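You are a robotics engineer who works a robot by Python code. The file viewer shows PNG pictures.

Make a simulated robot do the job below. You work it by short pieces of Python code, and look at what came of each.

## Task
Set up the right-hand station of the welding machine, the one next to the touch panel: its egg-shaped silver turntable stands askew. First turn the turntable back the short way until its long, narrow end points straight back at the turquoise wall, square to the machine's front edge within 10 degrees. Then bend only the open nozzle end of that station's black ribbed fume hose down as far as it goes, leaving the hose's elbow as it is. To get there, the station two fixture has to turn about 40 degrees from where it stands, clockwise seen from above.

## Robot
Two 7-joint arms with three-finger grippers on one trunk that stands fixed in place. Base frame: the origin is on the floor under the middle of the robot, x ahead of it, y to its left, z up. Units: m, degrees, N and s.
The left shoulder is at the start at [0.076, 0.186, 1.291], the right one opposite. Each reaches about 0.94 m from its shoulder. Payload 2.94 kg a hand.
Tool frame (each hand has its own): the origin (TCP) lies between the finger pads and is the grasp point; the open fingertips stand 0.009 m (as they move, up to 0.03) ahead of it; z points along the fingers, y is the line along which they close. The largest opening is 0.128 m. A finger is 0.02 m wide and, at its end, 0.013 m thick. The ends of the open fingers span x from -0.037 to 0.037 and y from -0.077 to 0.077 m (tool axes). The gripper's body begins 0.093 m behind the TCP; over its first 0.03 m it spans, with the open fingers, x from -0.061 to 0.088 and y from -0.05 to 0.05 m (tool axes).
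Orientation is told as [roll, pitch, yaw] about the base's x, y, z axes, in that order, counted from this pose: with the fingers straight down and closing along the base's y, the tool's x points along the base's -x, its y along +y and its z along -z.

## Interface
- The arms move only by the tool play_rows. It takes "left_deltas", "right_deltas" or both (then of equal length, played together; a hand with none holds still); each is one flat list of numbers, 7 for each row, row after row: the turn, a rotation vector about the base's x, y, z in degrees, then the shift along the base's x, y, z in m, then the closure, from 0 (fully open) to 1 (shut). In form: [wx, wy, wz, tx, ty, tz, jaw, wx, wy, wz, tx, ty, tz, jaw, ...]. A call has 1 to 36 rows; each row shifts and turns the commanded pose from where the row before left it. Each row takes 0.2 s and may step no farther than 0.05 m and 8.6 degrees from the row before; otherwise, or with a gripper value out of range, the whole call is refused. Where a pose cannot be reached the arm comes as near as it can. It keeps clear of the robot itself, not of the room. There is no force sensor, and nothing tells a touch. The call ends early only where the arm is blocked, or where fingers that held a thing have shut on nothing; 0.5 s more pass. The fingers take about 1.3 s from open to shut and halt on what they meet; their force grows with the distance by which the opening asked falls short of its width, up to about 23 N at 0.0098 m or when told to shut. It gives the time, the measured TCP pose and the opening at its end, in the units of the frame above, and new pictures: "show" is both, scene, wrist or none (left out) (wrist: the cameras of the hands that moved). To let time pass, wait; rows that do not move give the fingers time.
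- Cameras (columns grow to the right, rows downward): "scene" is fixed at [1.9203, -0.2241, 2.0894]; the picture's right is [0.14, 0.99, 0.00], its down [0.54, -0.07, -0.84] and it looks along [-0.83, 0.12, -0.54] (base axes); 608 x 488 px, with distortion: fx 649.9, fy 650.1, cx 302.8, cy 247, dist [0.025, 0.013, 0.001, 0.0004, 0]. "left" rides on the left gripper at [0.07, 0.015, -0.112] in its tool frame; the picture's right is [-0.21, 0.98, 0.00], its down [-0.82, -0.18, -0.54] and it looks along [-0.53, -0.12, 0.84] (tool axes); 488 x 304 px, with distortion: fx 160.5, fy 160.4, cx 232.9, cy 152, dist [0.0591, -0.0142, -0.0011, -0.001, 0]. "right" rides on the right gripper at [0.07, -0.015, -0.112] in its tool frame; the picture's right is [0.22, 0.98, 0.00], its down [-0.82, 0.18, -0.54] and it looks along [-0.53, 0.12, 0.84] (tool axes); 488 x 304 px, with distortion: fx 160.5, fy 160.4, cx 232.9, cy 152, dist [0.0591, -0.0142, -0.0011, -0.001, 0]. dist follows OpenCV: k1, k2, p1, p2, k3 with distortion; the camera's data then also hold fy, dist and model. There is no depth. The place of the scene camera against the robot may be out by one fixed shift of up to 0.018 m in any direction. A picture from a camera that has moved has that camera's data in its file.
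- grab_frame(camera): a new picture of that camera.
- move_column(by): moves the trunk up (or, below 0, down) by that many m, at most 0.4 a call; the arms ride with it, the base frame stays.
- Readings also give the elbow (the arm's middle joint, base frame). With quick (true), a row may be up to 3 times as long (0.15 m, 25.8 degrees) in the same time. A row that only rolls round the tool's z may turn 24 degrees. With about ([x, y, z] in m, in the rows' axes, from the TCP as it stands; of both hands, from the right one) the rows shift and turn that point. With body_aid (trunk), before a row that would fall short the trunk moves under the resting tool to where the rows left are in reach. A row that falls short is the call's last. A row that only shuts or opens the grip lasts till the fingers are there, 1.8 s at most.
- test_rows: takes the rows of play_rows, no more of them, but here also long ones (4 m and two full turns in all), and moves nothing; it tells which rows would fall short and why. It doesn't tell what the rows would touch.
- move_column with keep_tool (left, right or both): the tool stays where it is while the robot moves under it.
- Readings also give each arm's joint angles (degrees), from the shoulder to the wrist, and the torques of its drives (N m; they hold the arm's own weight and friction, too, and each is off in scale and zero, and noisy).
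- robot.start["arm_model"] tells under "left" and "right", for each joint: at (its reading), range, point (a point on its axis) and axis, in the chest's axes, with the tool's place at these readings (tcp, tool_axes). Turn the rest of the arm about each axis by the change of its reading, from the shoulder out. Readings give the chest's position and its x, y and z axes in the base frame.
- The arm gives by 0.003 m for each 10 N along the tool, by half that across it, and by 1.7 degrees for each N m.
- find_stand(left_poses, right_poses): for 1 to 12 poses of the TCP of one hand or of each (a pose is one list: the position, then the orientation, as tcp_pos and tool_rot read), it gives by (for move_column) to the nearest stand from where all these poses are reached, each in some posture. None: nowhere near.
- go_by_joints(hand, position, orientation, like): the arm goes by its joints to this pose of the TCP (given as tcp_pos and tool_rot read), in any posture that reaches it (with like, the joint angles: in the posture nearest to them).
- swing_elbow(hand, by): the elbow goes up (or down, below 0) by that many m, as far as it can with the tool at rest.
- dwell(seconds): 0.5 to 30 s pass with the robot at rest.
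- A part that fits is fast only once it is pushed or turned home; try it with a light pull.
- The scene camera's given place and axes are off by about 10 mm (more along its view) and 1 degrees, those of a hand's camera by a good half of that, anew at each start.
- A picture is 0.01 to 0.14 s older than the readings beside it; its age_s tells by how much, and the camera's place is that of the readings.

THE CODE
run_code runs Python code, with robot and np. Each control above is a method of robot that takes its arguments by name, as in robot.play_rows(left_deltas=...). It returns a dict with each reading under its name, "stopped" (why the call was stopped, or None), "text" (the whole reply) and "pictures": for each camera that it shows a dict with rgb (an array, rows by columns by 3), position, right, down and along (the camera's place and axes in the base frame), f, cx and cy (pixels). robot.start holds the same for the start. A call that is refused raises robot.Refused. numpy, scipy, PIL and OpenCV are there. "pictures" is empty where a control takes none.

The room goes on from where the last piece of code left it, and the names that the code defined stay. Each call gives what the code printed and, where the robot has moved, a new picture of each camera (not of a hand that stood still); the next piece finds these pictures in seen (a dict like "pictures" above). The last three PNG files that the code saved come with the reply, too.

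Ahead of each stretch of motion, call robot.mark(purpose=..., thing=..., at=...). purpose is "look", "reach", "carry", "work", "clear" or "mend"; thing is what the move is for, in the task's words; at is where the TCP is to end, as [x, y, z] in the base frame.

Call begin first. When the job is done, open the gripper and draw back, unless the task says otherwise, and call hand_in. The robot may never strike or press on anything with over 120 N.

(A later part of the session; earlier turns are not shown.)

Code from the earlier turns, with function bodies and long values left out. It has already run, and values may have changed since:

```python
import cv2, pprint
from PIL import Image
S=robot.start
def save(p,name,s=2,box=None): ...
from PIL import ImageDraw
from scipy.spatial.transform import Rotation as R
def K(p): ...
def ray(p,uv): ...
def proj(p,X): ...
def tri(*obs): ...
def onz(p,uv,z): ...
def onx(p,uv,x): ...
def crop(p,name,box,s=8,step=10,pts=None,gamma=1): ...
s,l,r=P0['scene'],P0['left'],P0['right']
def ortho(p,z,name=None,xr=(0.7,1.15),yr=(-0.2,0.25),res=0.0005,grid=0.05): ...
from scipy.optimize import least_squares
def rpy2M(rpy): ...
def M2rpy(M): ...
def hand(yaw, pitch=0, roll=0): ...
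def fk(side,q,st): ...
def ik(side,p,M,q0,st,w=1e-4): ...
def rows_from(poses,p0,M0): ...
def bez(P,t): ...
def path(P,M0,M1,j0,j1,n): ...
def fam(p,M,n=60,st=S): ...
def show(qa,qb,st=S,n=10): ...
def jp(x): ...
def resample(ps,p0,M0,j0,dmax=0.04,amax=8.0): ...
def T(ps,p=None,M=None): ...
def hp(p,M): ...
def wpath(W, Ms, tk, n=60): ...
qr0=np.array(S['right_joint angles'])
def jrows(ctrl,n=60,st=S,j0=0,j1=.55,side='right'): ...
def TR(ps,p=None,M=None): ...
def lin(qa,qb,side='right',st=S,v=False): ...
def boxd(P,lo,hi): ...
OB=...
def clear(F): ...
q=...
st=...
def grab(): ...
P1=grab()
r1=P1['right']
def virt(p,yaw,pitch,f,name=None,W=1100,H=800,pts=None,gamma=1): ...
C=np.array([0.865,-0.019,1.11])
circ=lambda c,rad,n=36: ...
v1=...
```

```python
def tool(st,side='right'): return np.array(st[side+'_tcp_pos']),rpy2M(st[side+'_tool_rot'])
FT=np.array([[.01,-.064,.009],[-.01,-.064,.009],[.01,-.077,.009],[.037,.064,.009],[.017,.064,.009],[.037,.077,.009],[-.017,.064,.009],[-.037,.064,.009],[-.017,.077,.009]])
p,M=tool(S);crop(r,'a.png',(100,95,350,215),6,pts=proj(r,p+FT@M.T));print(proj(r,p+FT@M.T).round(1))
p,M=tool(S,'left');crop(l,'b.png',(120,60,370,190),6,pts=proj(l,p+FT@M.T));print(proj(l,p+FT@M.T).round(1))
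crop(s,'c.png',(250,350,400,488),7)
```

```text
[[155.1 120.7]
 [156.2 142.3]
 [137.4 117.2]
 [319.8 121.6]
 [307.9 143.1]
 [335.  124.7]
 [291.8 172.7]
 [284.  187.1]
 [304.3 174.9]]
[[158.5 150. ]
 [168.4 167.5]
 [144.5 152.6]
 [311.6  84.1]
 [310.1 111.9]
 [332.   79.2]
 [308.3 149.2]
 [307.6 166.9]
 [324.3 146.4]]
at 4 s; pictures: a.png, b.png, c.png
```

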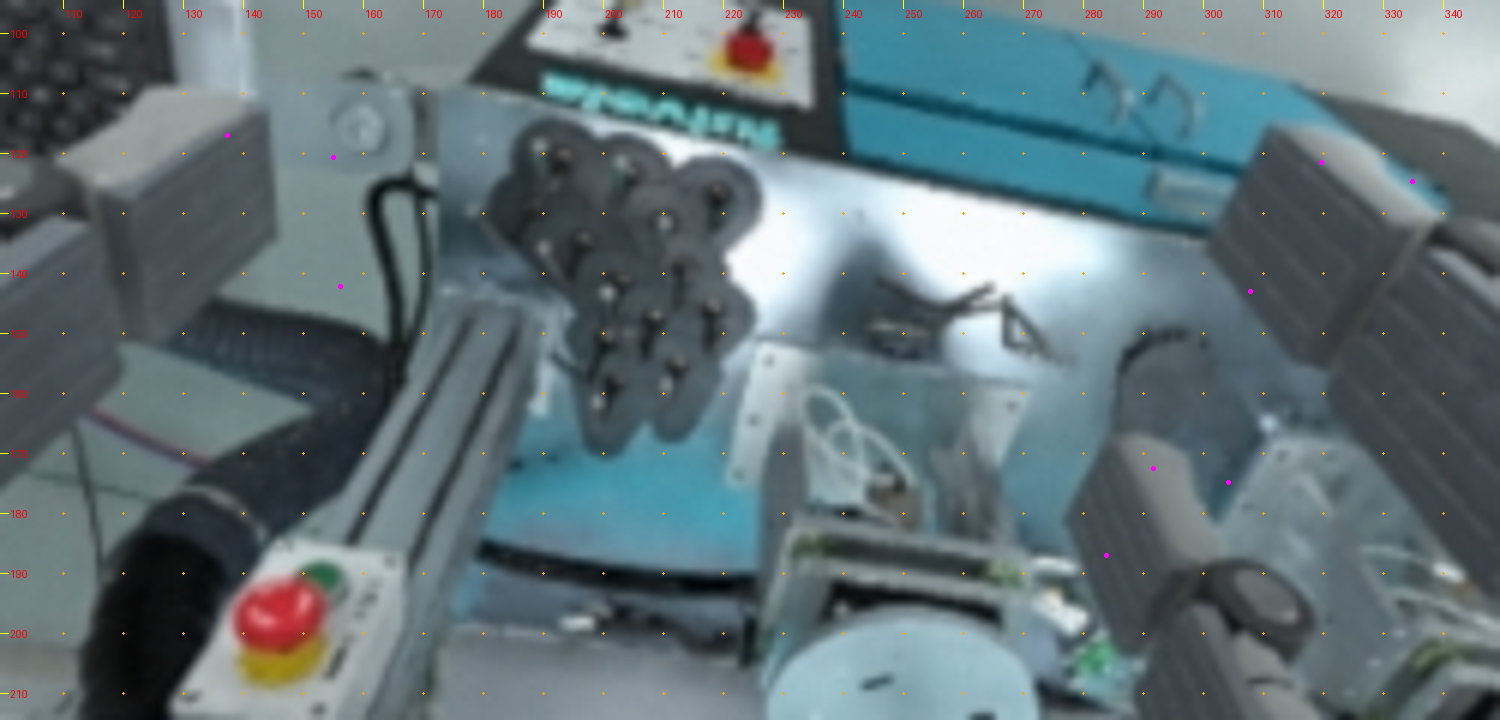

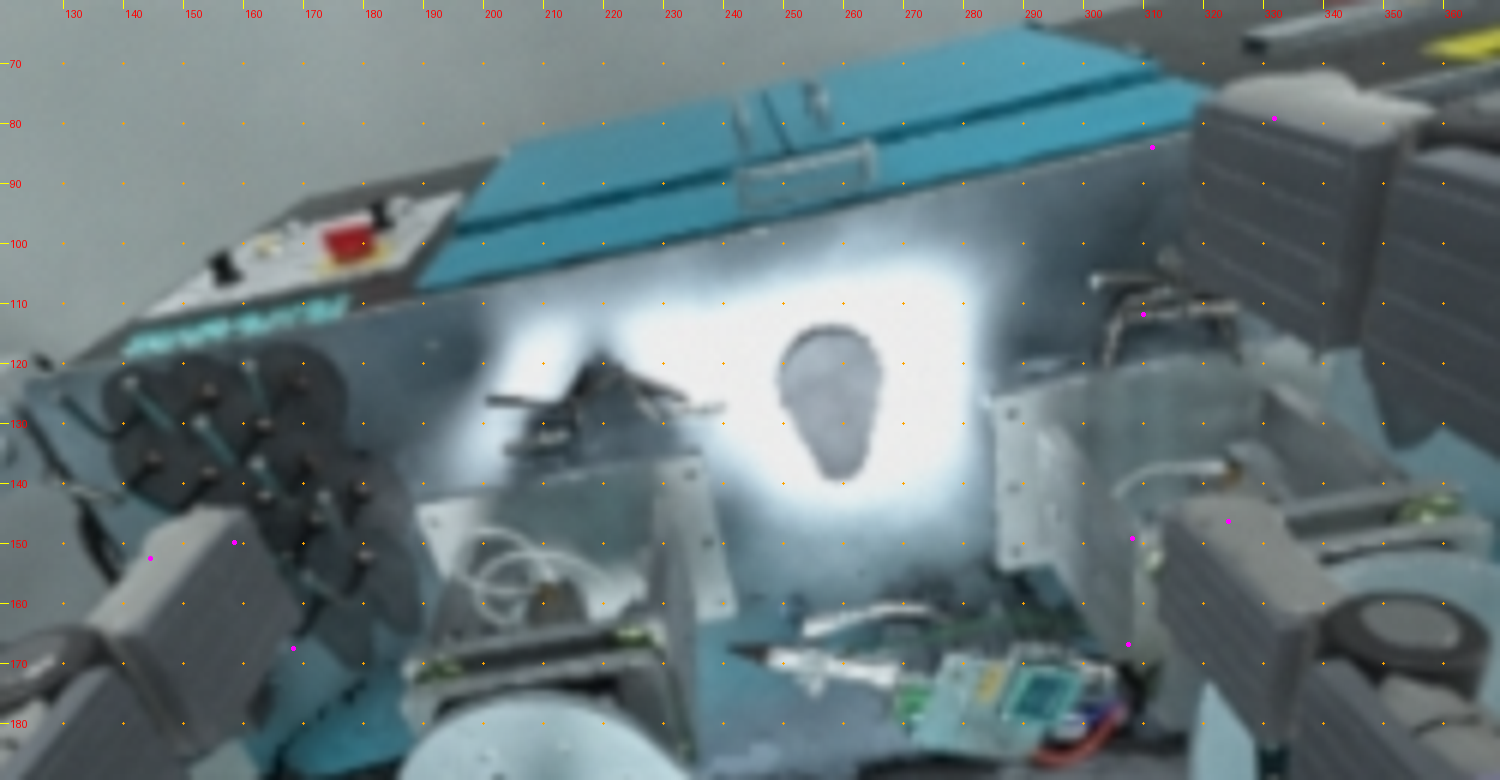

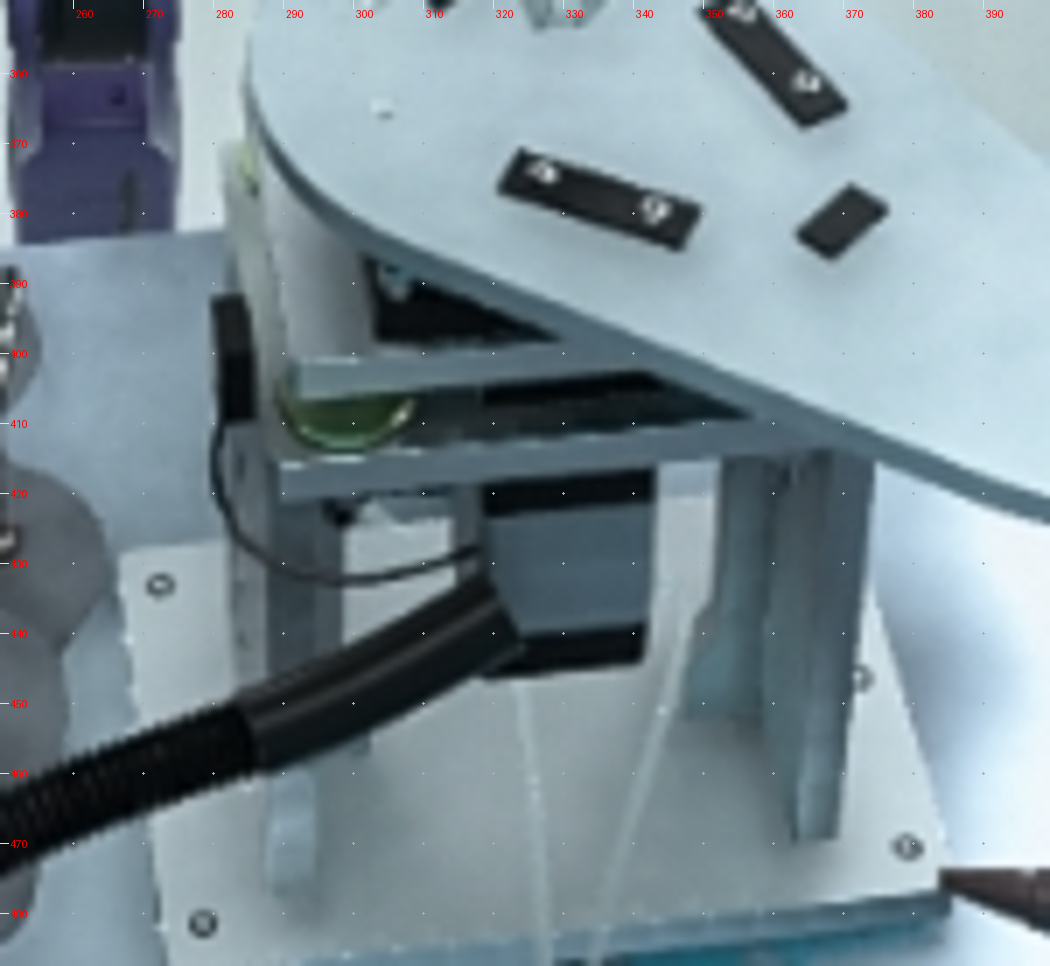

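```python
FO={'right':[(144,113),(145.6,134),(311,115.5),(300.3,135.5),(284.7,166.7),(277,181)],'left':[(160,145),(170,162.5),(318.5,77.5),(317,106),(313.5,144.5),(312.5,161.5)]}
FT6=FT[[0,1,3,4,6,7]]
def corr(p,x):
    A=np.array([p['right'],p['down'],p['along']]).T
    B=A@R.from_rotvec(x[3:]).as_matrix();o=dict(p);o['position']=p['position']+A@x[:3];o['right'],o['down'],o['along']=B.T;return o
def v2r(v,p,uv): o,d=ray(v,uv);return tuple(proj(p,o+d)[0])
t3=lambda X,Y:((X+.5)/3-.5,(Y+.5)/3-.5)
V={'s':('scene',s),'l':('left',l),'r':('right',r),'r1':('right',r1)}
OBS={k:dict(zip(('s','l','r'),v)) for k,v in {'small':[(314.8,348),(201.3,190.6),(245.6,208.3)],'mid':[(369.8,381),(231.9,206.6),(259.7,227.7)],'long':[(360,357.6),(226.6,195.1),(263.5,218)]}.items()}
OBS.update({'rod':{'s':(329.5,351.5),'l':(209,198),'r':(250.5,217),'r1':v2r(v1,r1,(605,356))},
'scFR':{'s':(272.5,433),'l':(192,146.5),'r':(227.6,154.5),'r1':t3(1286,184)},
'scMR':{'r':(225,164.4),'r1':t3(1222,117)},
'scBR':{'s':(278.5,481.3),'r':(222.5,173.6),'r1':t3(1175,66)},
'scFL':{'l':(234.7,138.4),'r':(268,162)},
'scML':{'l':(237.5,149.8),'s':(372.5,446.3)},
'lowFR':{'s':(281.3,370.3),'r1':v2r(v1,r1,(775,735))},
'upBR':{'s':(292.3,401),'r1':v2r(v1,r1,(885,543))},
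'upFR':{'l':(187,177),'r':(231,187.5),'r1':v2r(v1,r1,(752,597))},
'upFL':{'l':(230,169.5),'r':(271,193.5),'r1':v2r(v1,r1,(308,545))},
'estop':{'l':(76,205.5),'r':(146,196.5)},
'piv':{'l':t3(353,403),'r':t3(481,347),'s':(128.5,410)}})
SIG={'scene':[.012]*3+[.012]*3,'left':[.005]*3+[.008]*3,'right':[.005]*3+[.008]*3}
def BA(extra=None):
    names=list(OBS);X0=[tri(*[(V[v][1],uv) for v,uv in OBS[n].items()])[0] for n in names]
    def un(x): return {c:x[6*i:6*i+6] for i,c in enumerate(SIG)},dict(zip(names,x[19:].reshape(-1,3)))
    def f(x):
        cx,X=un(x);W={k:corr(p,cx[c]) for k,(c,p) in V.items()};out=[cx[c]/np.array(SIG[c]) for c in SIG]+[[x[18]/0.002]]
        for n in names:
            for v,uv in OBS[n].items(): out.append((proj(W[v],X[n])[0]-uv)/0.6)
        for side,k in (('right','r'),('left','l')):
            p,M=tool(S,side);out.append(((proj(W[k],p+(FT6+[0,0,x[18]])@M.T)-FO[side])/1.0).ravel())
        out.append([(X[n][2]-0.002-W['r1']['position'][2])/0.0015 for n in ('small','mid','long')])
        out.append([(X[n][2]-X['scFR'][2])/0.002 for n in ('scMR','scBR','scFL','scML')]+[(X[n][2]-X['upFR'][2])/0.002 for n in ('upFL','upBR')])
        return np.concatenate(out)
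    o=least_squares(f,np.r_[np.zeros(19),np.ravel(X0)],loss='soft_l1',x_scale=0.01);print('rms',np.sqrt(np.mean(o.fun**2)),o.x[18]);return un(o.x)
CX,X=BA()
for c in CX: print(c,CX[c][:3].round(4),np.degrees(CX[c][3:]).round(2))
for n in X: print(n,X[n].round(4))
cs,cl,cr1=corr(s,CX['scene']),corr(l,CX['left']),corr(r1,CX['right'])
zt=cr1['position'][2];print(zt)
ortho(cs,zt,'a.png');ortho(cl,zt,'b.png')
```

```text
rms 0.7323523297159286 -0.0008720747033741127
scene [-0.0065 -0.0055  0.0215] [ 0.33  0.49 -0.83]
left [-0.0031  0.0049  0.0022] [ 0.18  0.07 -0.26]
right [0.0062 0.0048 0.0006] [-0.66  0.51 -0.32]
small [ 0.8246 -0.0375  1.1301]
mid [0.9402 0.0599 1.1309]
long [0.8682 0.0544 1.131 ]
rod [ 0.8556 -0.0108  1.1435]
scFR [ 0.7818 -0.1292  0.8254]
scMR [ 0.8538 -0.1291  0.8255]
scBR [ 0.9245 -0.1292  0.825 ]
scFL [0.7824 0.1063 0.8254]
scML [0.8532 0.1082 0.8259]
lowFR [ 0.7845 -0.1072  1.0341]
upBR [ 0.9198 -0.099   1.0717]
upFR [ 0.7873 -0.099   1.0711]
upFL [0.7893 0.0774 1.0705]
estop [ 0.6972 -0.3743  1.2378]
piv [ 0.6427 -0.4913  0.8066]
1.1290413564239943
at 4 s; pictures: a.png, b.png
```

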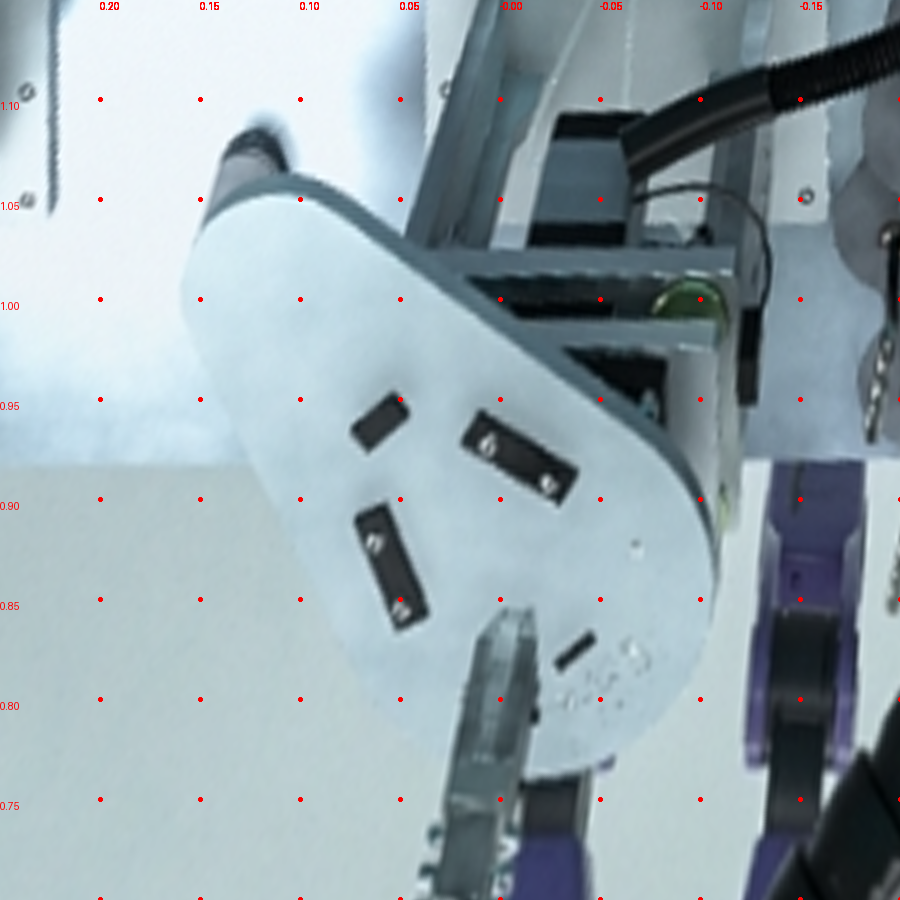

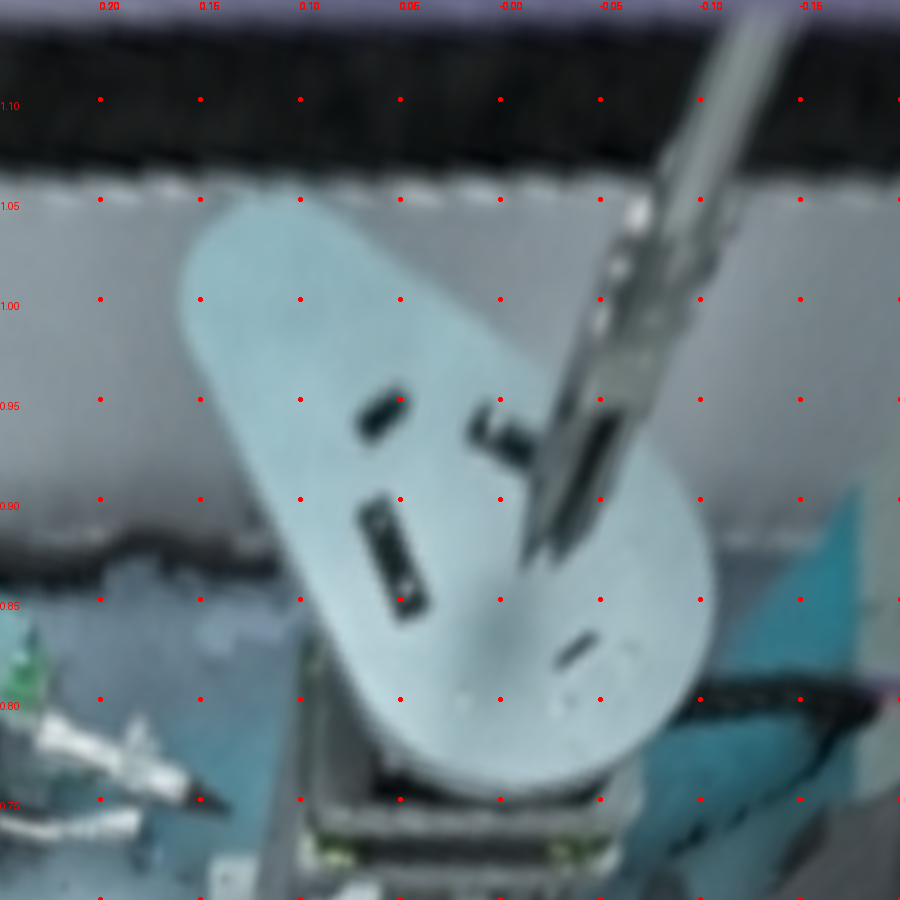

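```python
cr=corr(r,CX['right'])
RIM=[((257,271),(283,289)),((243,290),(271,309)),((233,303),(260,323)),((222,316),(248,338)),((214,324),(236,352)),((200,328),(212,362)),((184,334),(195,368)),((167,340),(176,375)),((148,342),(150,378)),((131,344),(133,381)),((109,352),(115,389))]
m0,e=tri((cs,(270,280)),(cl,(156.3,223.2)));print(m0,e)
o,d=ray(cs,RIM[0][0]);o,d2=ray(cs,RIM[0][1]);print('dia',np.linalg.norm(d-d2)*np.linalg.norm(m0-o))
for a,b in RIM:
    o,d=ray(cs,a);o,d2=ray(cs,b);dm=(d+d2)/np.linalg.norm(d+d2);w=np.linalg.norm(d-d2)
    print(round(w,4),[(o+dm*(z-o[2])/dm[2]).round(3) for z in (1.22,1.25,1.28)],(o+dm*0.07/w).round(3))
for uv in [(172,219),(195,216),(210,220.5),(222,225),(228,226)]:
    print(uv,[onx(cr,uv,x) for x in (0.78,0.83,0.88,0.92)])
print(onx(cr1,(142,1),0.79))
print('post',onz(cr,(175,146),0.825),onz(cr,(188,146),0.825),onz(cs,(155,473),0.825),onz(cs,(189,471),0.825))
virt(cl,-38,27,1300,'a.png',gamma=.5);virt(cr,-5,28,900,'b.png',gamma=.6);virt(cr1,45,-10,450,'c.png')
```

```text
[ 0.7747 -0.131   1.2853] [0.0011, 0.0011]
dia 0.06699270012717203
0.0485 [array([ 0.684, -0.122,  1.22 ]), array([ 0.726, -0.126,  1.25 ]), array([ 0.768, -0.129,  1.28 ])] [ 0.725 -0.126  1.249]
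0.0517 [array([ 0.754, -0.157,  1.22 ]), array([ 0.794, -0.16 ,  1.25 ]), array([ 0.834, -0.162,  1.28 ])] [ 0.819 -0.161  1.269]
0.0512 [array([ 0.799, -0.183,  1.22 ]), array([ 0.837, -0.185,  1.25 ]), array([ 0.875, -0.186,  1.28 ])] [ 0.823 -0.184  1.239]
0.0517 [array([ 0.843, -0.21 ,  1.22 ]), array([ 0.88, -0.21,  1.25]), array([ 0.916, -0.211,  1.28 ])] [ 0.849 -0.21   1.225]
0.0538 [array([ 0.875, -0.232,  1.22 ]), array([ 0.911, -0.231,  1.25 ]), array([ 0.946, -0.231,  1.28 ])] [ 0.903 -0.231  1.243]
0.0539 [array([ 0.892, -0.27 ,  1.22 ]), array([ 0.927, -0.268,  1.25 ]), array([ 0.962, -0.267,  1.28 ])] [ 0.913 -0.269  1.238]
0.0531 [array([ 0.906, -0.302,  1.22 ]), array([ 0.941, -0.299,  1.25 ]), array([ 0.975, -0.297,  1.28 ])] [ 0.905 -0.302  1.219]
0.0532 [array([ 0.921, -0.336,  1.22 ]), array([ 0.955, -0.333,  1.25 ]), array([ 0.989, -0.329,  1.28 ])] [ 0.916 -0.337  1.216]
0.0524 [array([ 0.923, -0.379,  1.22 ]), array([ 0.957, -0.374,  1.25 ]), array([ 0.991, -0.368,  1.28 ])] [ 0.903 -0.382  1.203]
0.0534 [array([ 0.926, -0.411,  1.22 ]), array([ 0.96 , -0.404,  1.25 ]), array([ 0.994, -0.398,  1.28 ])] [ 0.928 -0.41   1.221]
0.0537 [array([ 0.944, -0.446,  1.22 ]), array([ 0.977, -0.438,  1.25 ]), array([ 1.01 , -0.431,  1.28 ])] [ 0.945 -0.446  1.221]
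(172, 219) [array([ 0.78  , -0.2986,  1.2441]), array([ 0.83  , -0.3071,  1.2123]), array([ 0.88  , -0.3156,  1.1804]), array([ 0.92  , -0.3225,  1.1549])]
(195, 216) [array([ 0.78  , -0.2308,  1.2243]), array([ 0.83  , -0.2324,  1.1904]), array([ 0.88  , -0.234 ,  1.1565]), array([ 0.92  , -0.2353,  1.1294])]
(210, 220.5) [array([ 0.78  , -0.1795,  1.2337]), array([ 0.83  , -0.1759,  1.2008]), array([ 0.88  , -0.1723,  1.1679]), array([ 0.92  , -0.1694,  1.1416])]
(222, 225) [array([ 0.78  , -0.1384,  1.2442]), array([ 0.83  , -0.1306,  1.2124]), array([ 0.88  , -0.1228,  1.1805]), array([ 0.92  , -0.1166,  1.155 ])]
(228, 226) [array([ 0.78  , -0.1181,  1.245 ]), array([ 0.83  , -0.1083,  1.2133]), array([ 0.88  , -0.0985,  1.1815]), array([ 0.92  , -0.0906,  1.1561])]
[ 0.79   -0.0999  1.2651]
post [ 0.7905 -0.4114  0.825 ] [ 0.7754 -0.3451  0.825 ] [ 0.8659 -0.4103  0.825 ] [ 0.8702 -0.3326  0.825 ]
at 4 s; pictures: a.png, b.png, c.png
```

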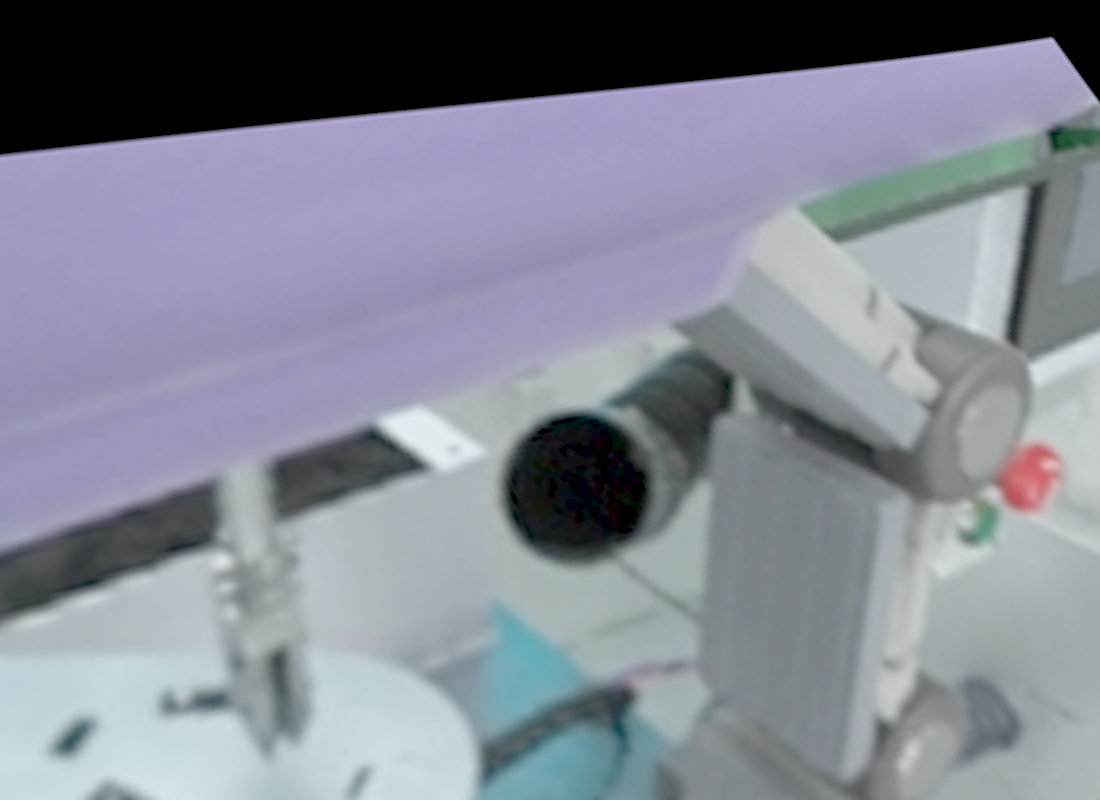

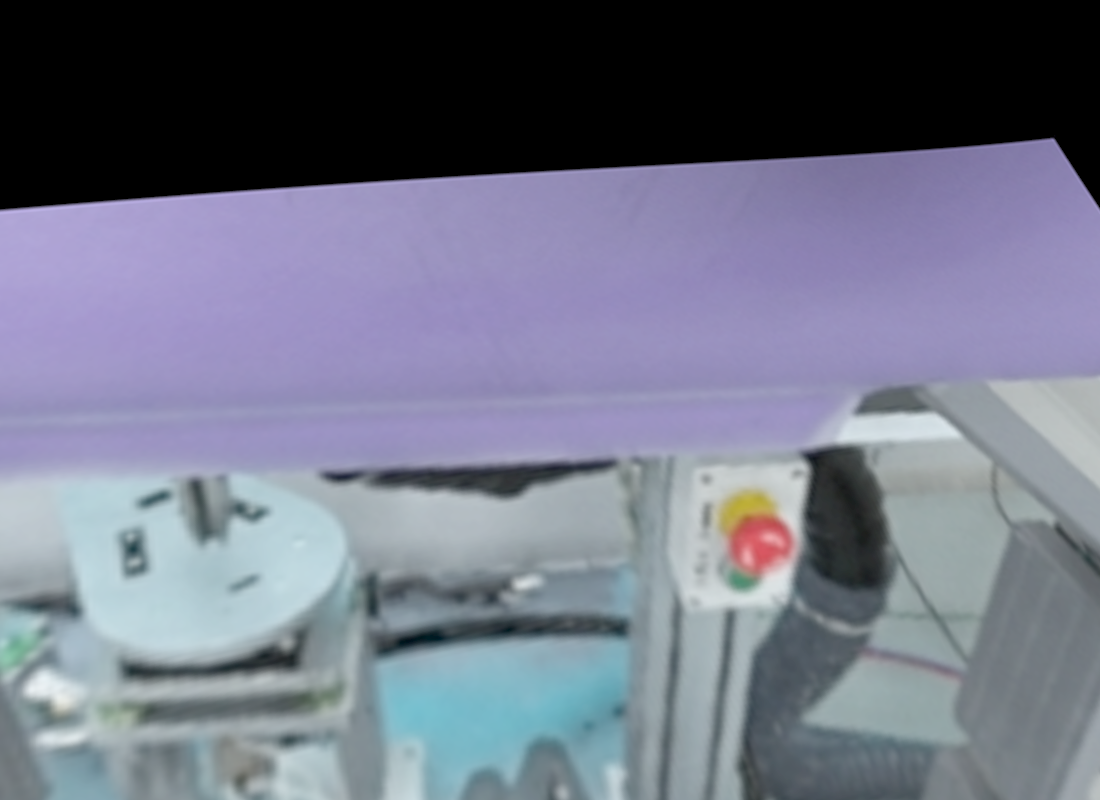

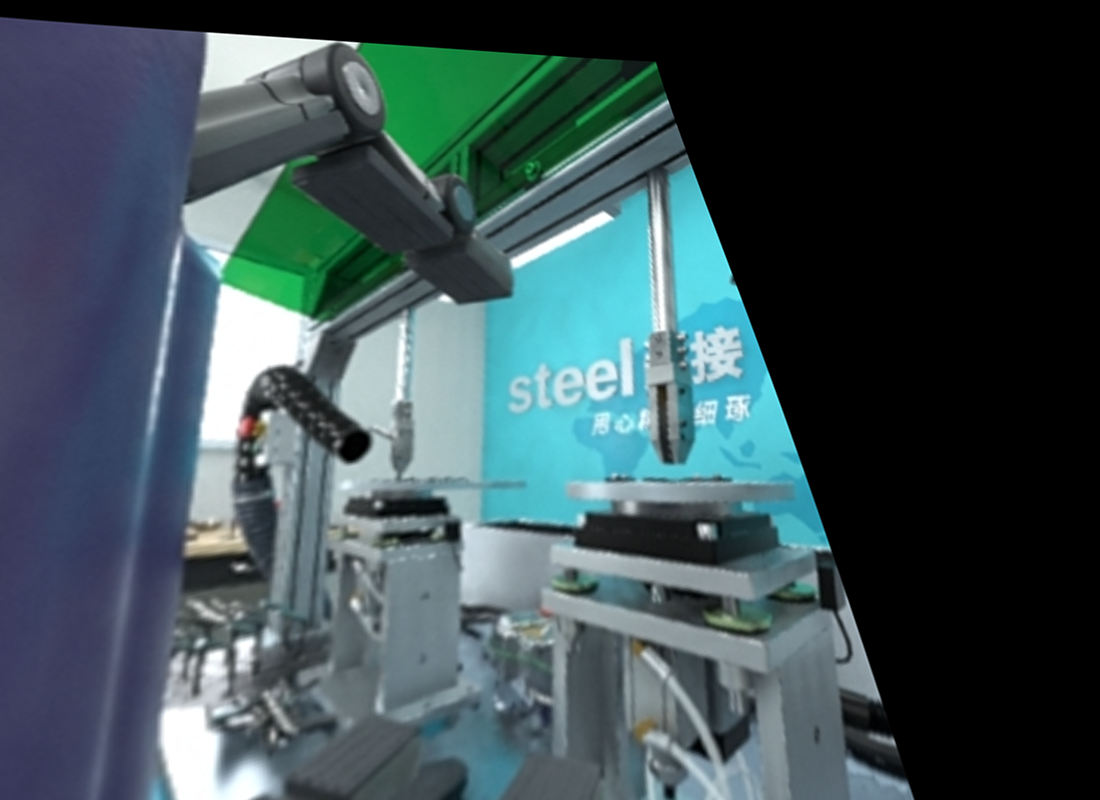

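```python
C=np.array([0.855,-0.011,1.123])
def rimpose(a,rad): return C-rad*np.array([np.cos(np.radians(a)),np.sin(np.radians(a)),0])
cmd=[np.array([0.57,-0.11,1.12]),hand(25,0,180),0.]
def play(ps,**k):
    global st
    st=robot.play_rows(right_deltas=rows_from(ps,cmd[0],cmd[1]),**k)
    cmd[:]=[np.array(ps[-1][0]),ps[-1][1],ps[-1][2]]
    print(st['stopped'],{k:st[k] for k in st if k.startswith('right_')},st['chest position']);return st
ps=path([cmd[0],rimpose(20,0.152)],cmd[1],hand(20,0,180),0,0.7,7)
full=ps+[(rimpose(20,0.111),hand(20,0,180),.7)]+[(rimpose(a,0.111),hand(a,0,180),.7) for a in range(15,-21,-5)]+[(rimpose(-20,0.16),hand(-20,0,180),.7),((0.70,-0.03,1.3),hand(-40,0,180),1),((0.775,-0.13,1.35),hand(-48,0,180),1),((0.765,-0.12,1.26),hand(-48,10,180),1),((0.765,-0.12,1.18),hand(-48,20,180),1)]
print(TR(full,cmd[0],cmd[1]))
play(ps)
P2=grab();r2=P2['right'];cr2=corr(r2,CX['right'])
box=np.array([[0.855+a*0.062,-0.011+b*0.062,z] for a in(-1,1) for b in(-1,1) for z in(1.071,1.104)])
v2=virt(cr2,42,0,700,'a.png',pts=np.vstack([circ(C+[0,0,.006],0.097),circ(C-[0,0,.006],0.097),box,[X['rod'],X['upFR'],X['upFL']]]),gamma=.7)
```

```text
every row is in reach
None {'right_tcp_pos': [0.7117, -0.0642, 1.1219], 'right_tool_rot': [-89.9, -0.1, 110.1], 'right_finger_gap': 0.0378, 'right_joint angles': [63.2, 56.7, -48.5, 113.5, -19.3, -43.5, -5.7], 'right_joint torques': [20.48, 9.95, 11.19, 4.28, -1.31, 0.22, -0.01], 'right_elbow': [0.3136, -0.4334, 1.1138]} [0.0372, -0.0005, 1.2633]
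at 6 s; pictures: scene, right, a.png
```

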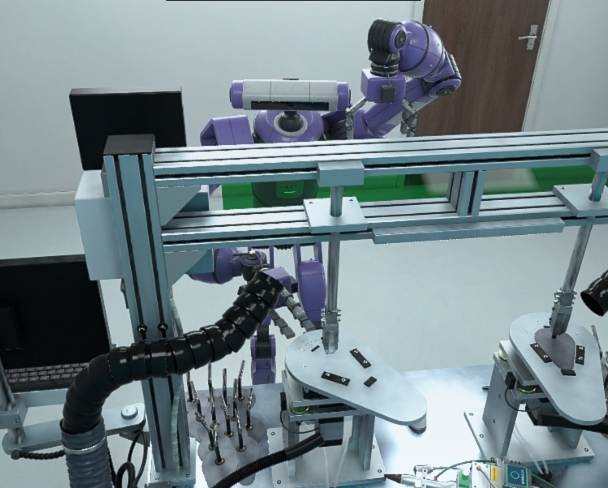

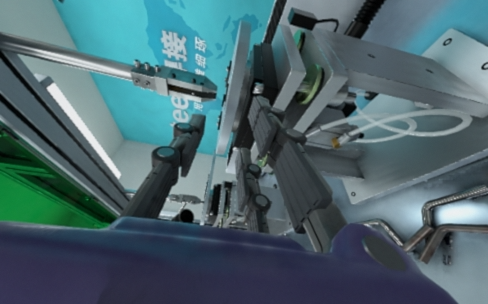

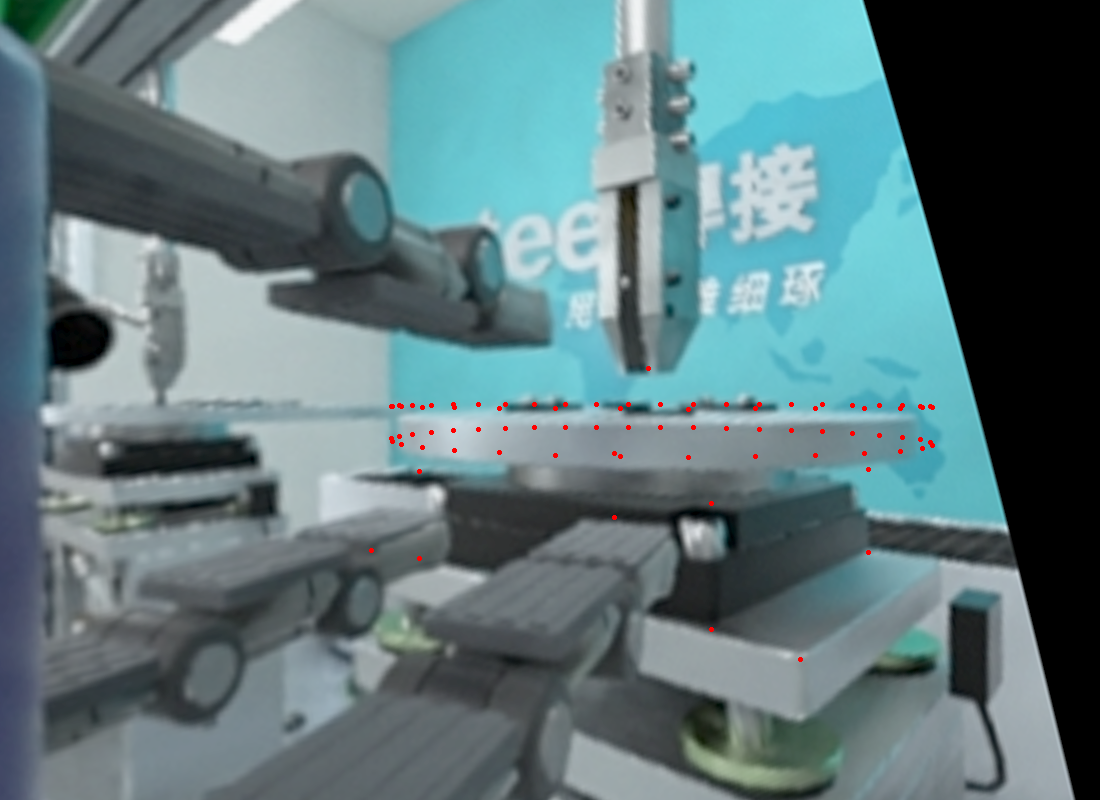

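```python
p,M=tool(st)
for xx,uv in [(0.01,(551,343)),(0.037,(676,524)),(0.017,(588,517)),(-0.017,(445,513))]:
    o,d=ray(v2,uv);o=M.T@(o-p);d=M.T@d;print((o+d*(xx-o[0])/d[0]).round(4))
V['r2']=('right',r2)
OBS['rod']['r2']=v2r(v2,cr2,(648,373));OBS['upFR']['r2']=v2r(v2,cr2,(803,660));OBS['upBR']['r2']=v2r(v2,cr2,(941,558))
OBS['boxFR']={'r1':v2r(v1,r1,(685,576)),'r2':v2r(v2,cr2,(720,628))}
OBS['boxBR']={'r1':v2r(v1,r1,(818,537)),'r2':v2r(v2,cr2,(868,553)),'s':(303,398.5)}
CX,X=BA()
for n in ('rod','upFR','upBR','upFL','boxFR','boxBR','small','mid'): print(n,X[n].round(4))
cs,cl,cr1,cr2n=corr(s,CX['scene']),corr(l,CX['left']),corr(r1,CX['right']),corr(r2,CX['right'])
rs_=[ray(cr1,v2r(v1,r1,(348,410))),ray(cr1,v2r(v1,r1,(858,410))),ray(cr2n,v2r(v2,cr2,(392,430))),ray(cr2n,v2r(v2,cr2,(917,430)))]
o_=least_squares(lambda x:[abs((x[0]-o[0])*d[1]-(x[1]-o[1])*d[0])/np.hypot(*d[:2])-x[2] for o,d in rs_],[.855,-.011,.095]);print(o_.x,o_.fun)
crop(P2['scene'],'a.png',(240,260,380,380),7)
```

```text
[ 0.01   -0.0215  0.0252]
[0.037  0.0149 0.0242]
[0.017  0.0156 0.0293]
[-0.017   0.0166  0.0274]
rms 0.7144188048249619 -0.0009648065674532819
rod [ 0.8561 -0.0105  1.1424]
upFR [ 0.788  -0.0993  1.0708]
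upBR [ 0.9206 -0.0983  1.0716]
upFL [0.7896 0.0776 1.0703]
boxFR [ 0.7832 -0.0805  1.0754]
boxBR [ 0.9153 -0.074   1.0714]
small [ 0.8253 -0.0373  1.1299]
mid [0.9408 0.0602 1.1308]
[ 0.84690068 -0.01423209  0.09175722] [-7.18903194e-05  3.29536656e-04  7.64194242e-05 -3.34065774e-04]
at 6 s; pictures: a.png
```

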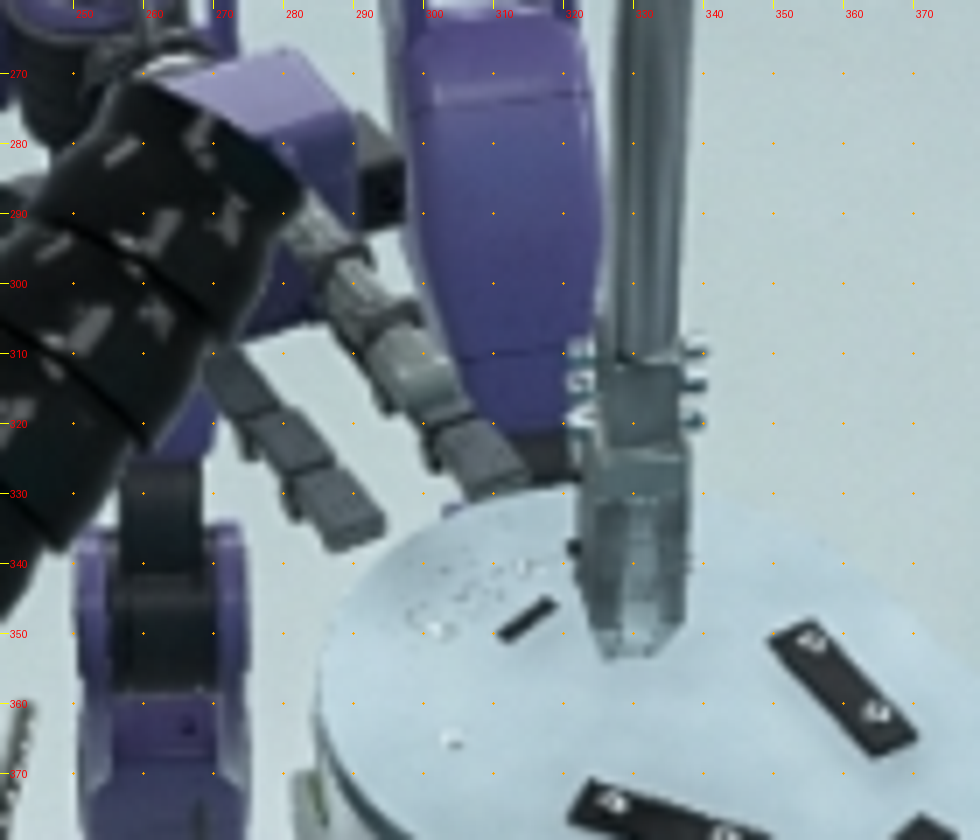

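```python
C=np.array([0.855,-0.010,1.121])
robot.mark(purpose='reach',thing='egg-shaped silver turntable',at=[float(x) for x in rimpose(20,0.109)])
ps=path([cmd[0],rimpose(20,0.109)],cmd[1],hand(20,0,180),.7,.7,3)
ps.append((ps[-1][0],ps[-1][1],1.0))
play(ps)
P3=grab();cr3=corr(P3['right'],CX['right'])
v3=virt(cr3,45,0,600,'a.png',gamma=.7);crop(P3['scene'],'b.png',(240,260,440,440),5)
```

```text
None {'right_tcp_pos': [0.7526, -0.0476, 1.1164], 'right_tool_rot': [-89.7, 0.0, 109.9], 'right_finger_gap': 0.0133, 'right_joint angles': [66.9, 52.0, -49.4, 105.1, -18.9, -40.2, -6.7], 'right_joint torques': [29.23, 10.47, 14.95, 5.73, -2.42, 0.16, -0.02], 'right_elbow': [0.3371, -0.4046, 1.1071]} [0.0373, -0.0004, 1.2629]
at 8 s; pictures: scene, right, a.png, b.png
```

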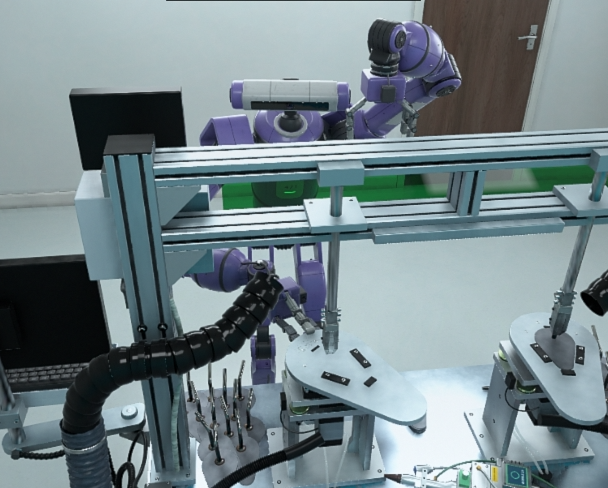

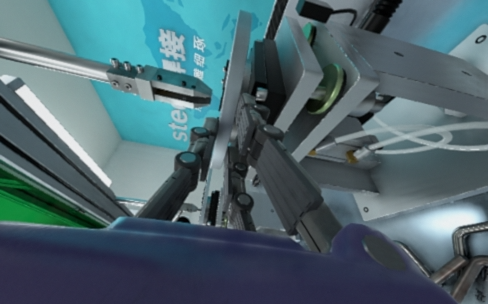

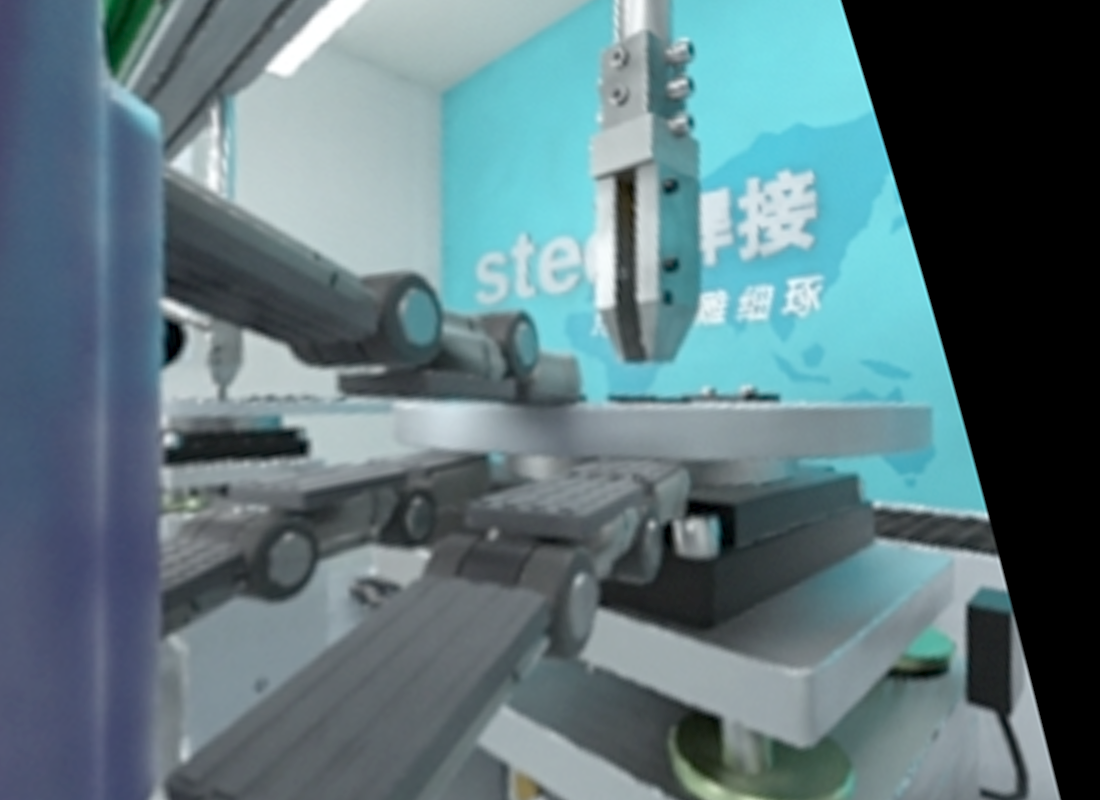

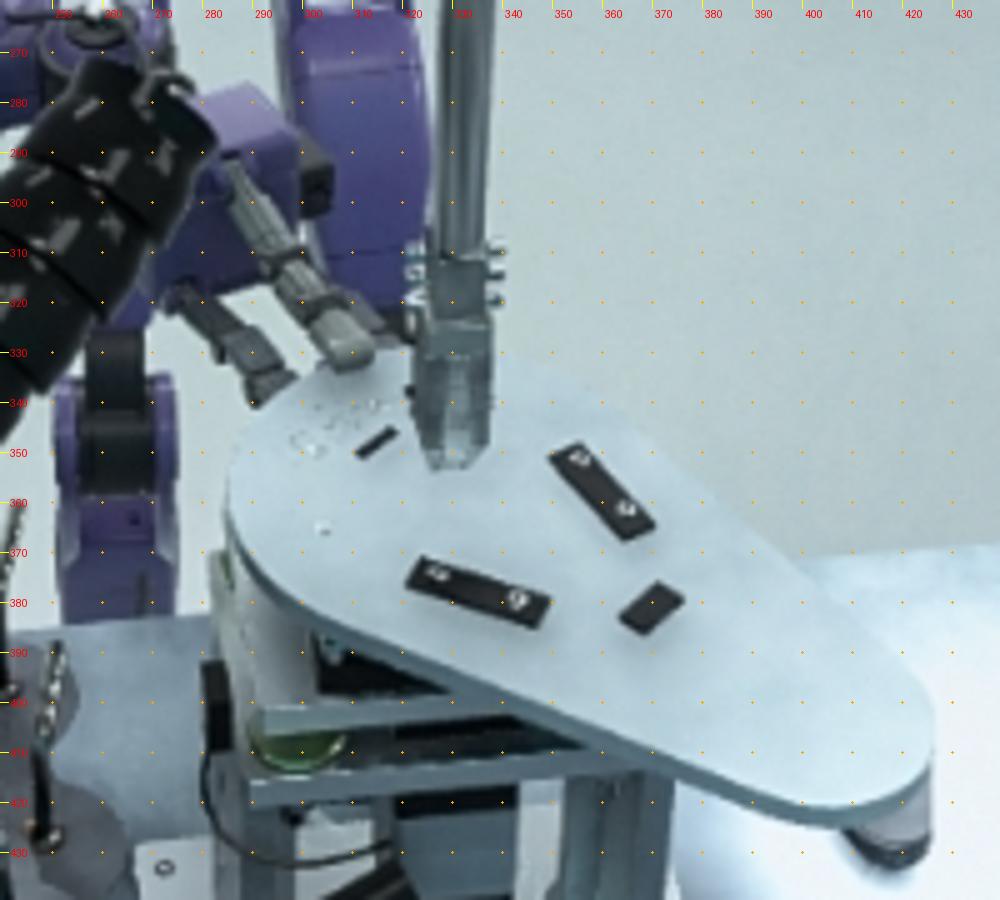

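```python
C=np.array([0.855,-0.010,1.1172])
robot.mark(purpose='work',thing='egg-shaped silver turntable',at=[float(x) for x in rimpose(-20,0.109)])
ps=[(rimpose(a,0.109),hand(a,0,180),1.0) for a in (18.5,15.5,12,8,4,0,-4,-8,-12,-15.5,-18.5,-20)]
play(ps)
P4=grab();cr4=corr(P4['right'],CX['right']);cs4=corr(P4['scene'],CX['scene'])
v4=virt(cr4,0,-10,400,'a.png',gamma=.7);ortho(cs4,1.129,'b.png')
```

```text
None {'right_tcp_pos': [0.7513, 0.0262, 1.1178], 'right_tool_rot': [-89.9, 0.0, 69.8], 'right_finger_gap': 0.0133, 'right_joint angles': [77.6, 18.5, -52.9, 84.6, -35.4, -90.3, -11.1], 'right_joint torques': [29.63, 1.59, 8.44, 7.04, -2.57, 0.99, -0.14], 'right_elbow': [0.3931, -0.1959, 1.0694]} [0.0378, 0.0002, 1.2639]
at 11 s; pictures: scene, right, a.png, b.png
```

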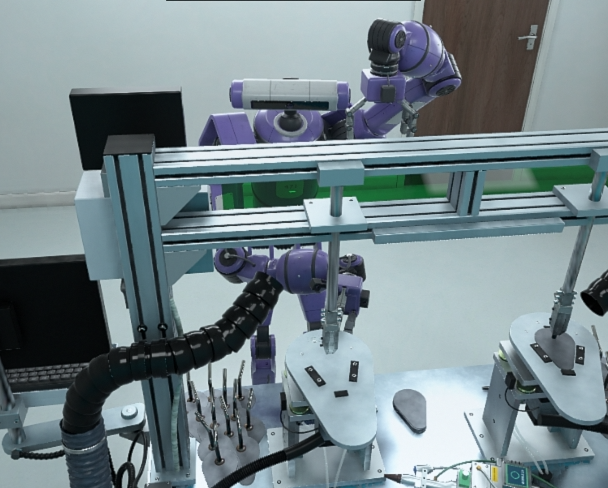

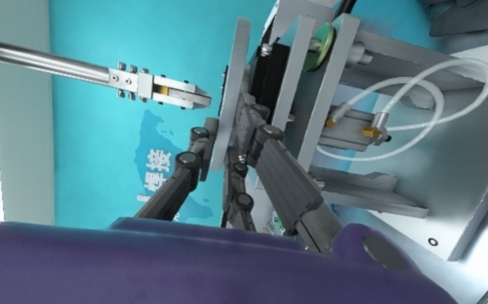

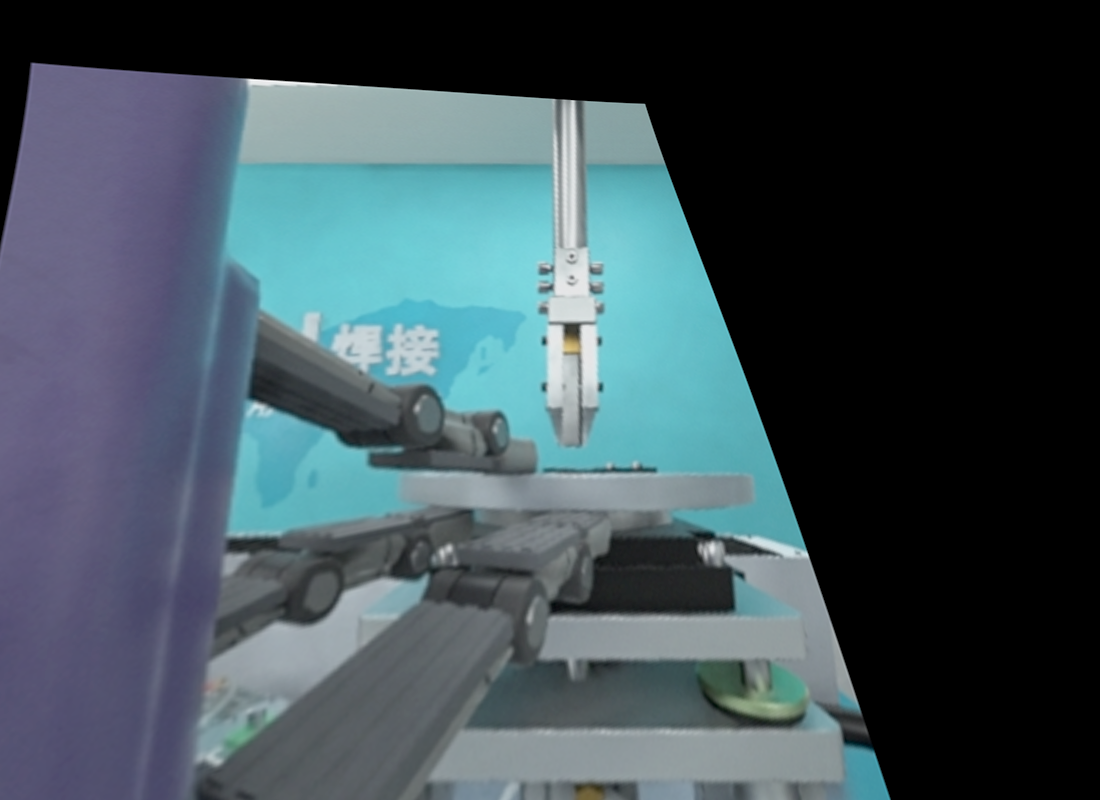

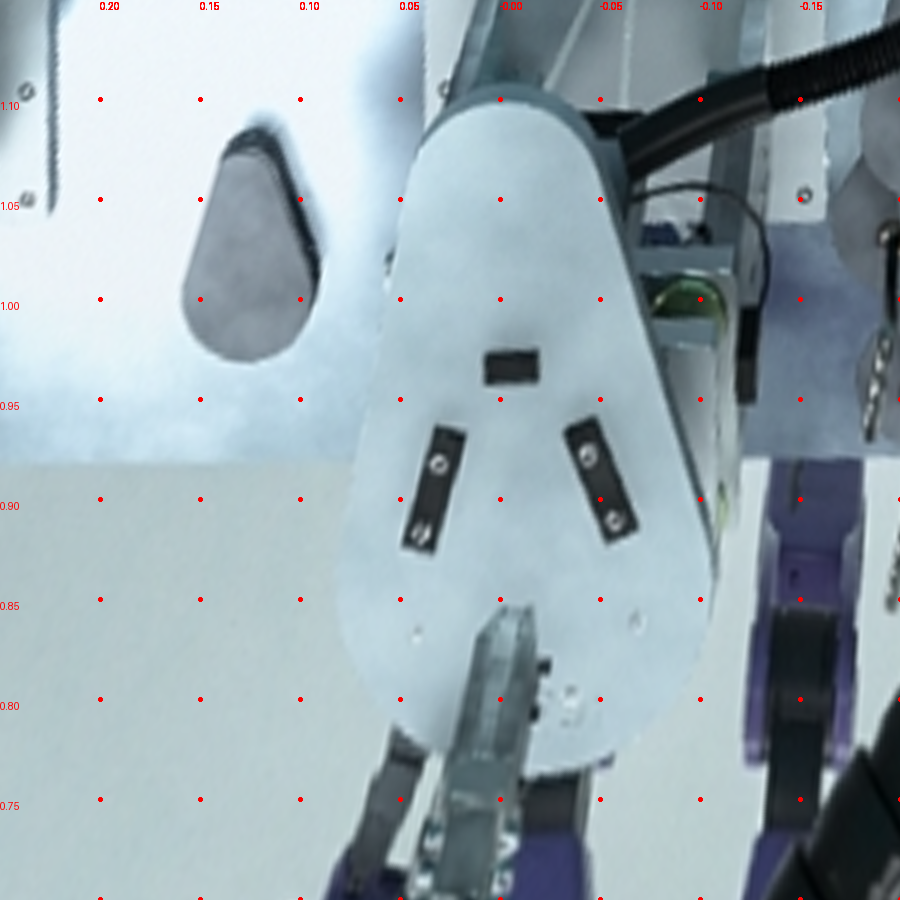

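```python
def xz(p,uv):
    o,d=ray(p,uv);return o[[0,2]],d[[0,2]]
def isect(a,b):
    t=np.linalg.solve(np.array([a[1],-b[1]]).T,b[0]-a[0]);return (a[0]+t[0]*a[1]).round(3)
for uv in [(1,157),(85,195),(112,209),(126,215)]:
    print(uv,isect(xz(cr1,uv),xz(cl,(330,232))))
print('beam',isect(xz(cr1,t3(222,70)),xz(cs,(240,247))))
crop(r1,'a.png',(0,0,200,240),5,20,gamma=.7);crop(r2,'b.png',(0,0,200,240),5,20,gamma=.7)
```

```text
(1, 157) [0.601 1.465]
(85, 195) [0.606 1.462]
(112, 209) [0.605 1.463]
(126, 215) [0.608 1.461]
beam [0.779 1.373]
at 11 s; pictures: a.png, b.png
```

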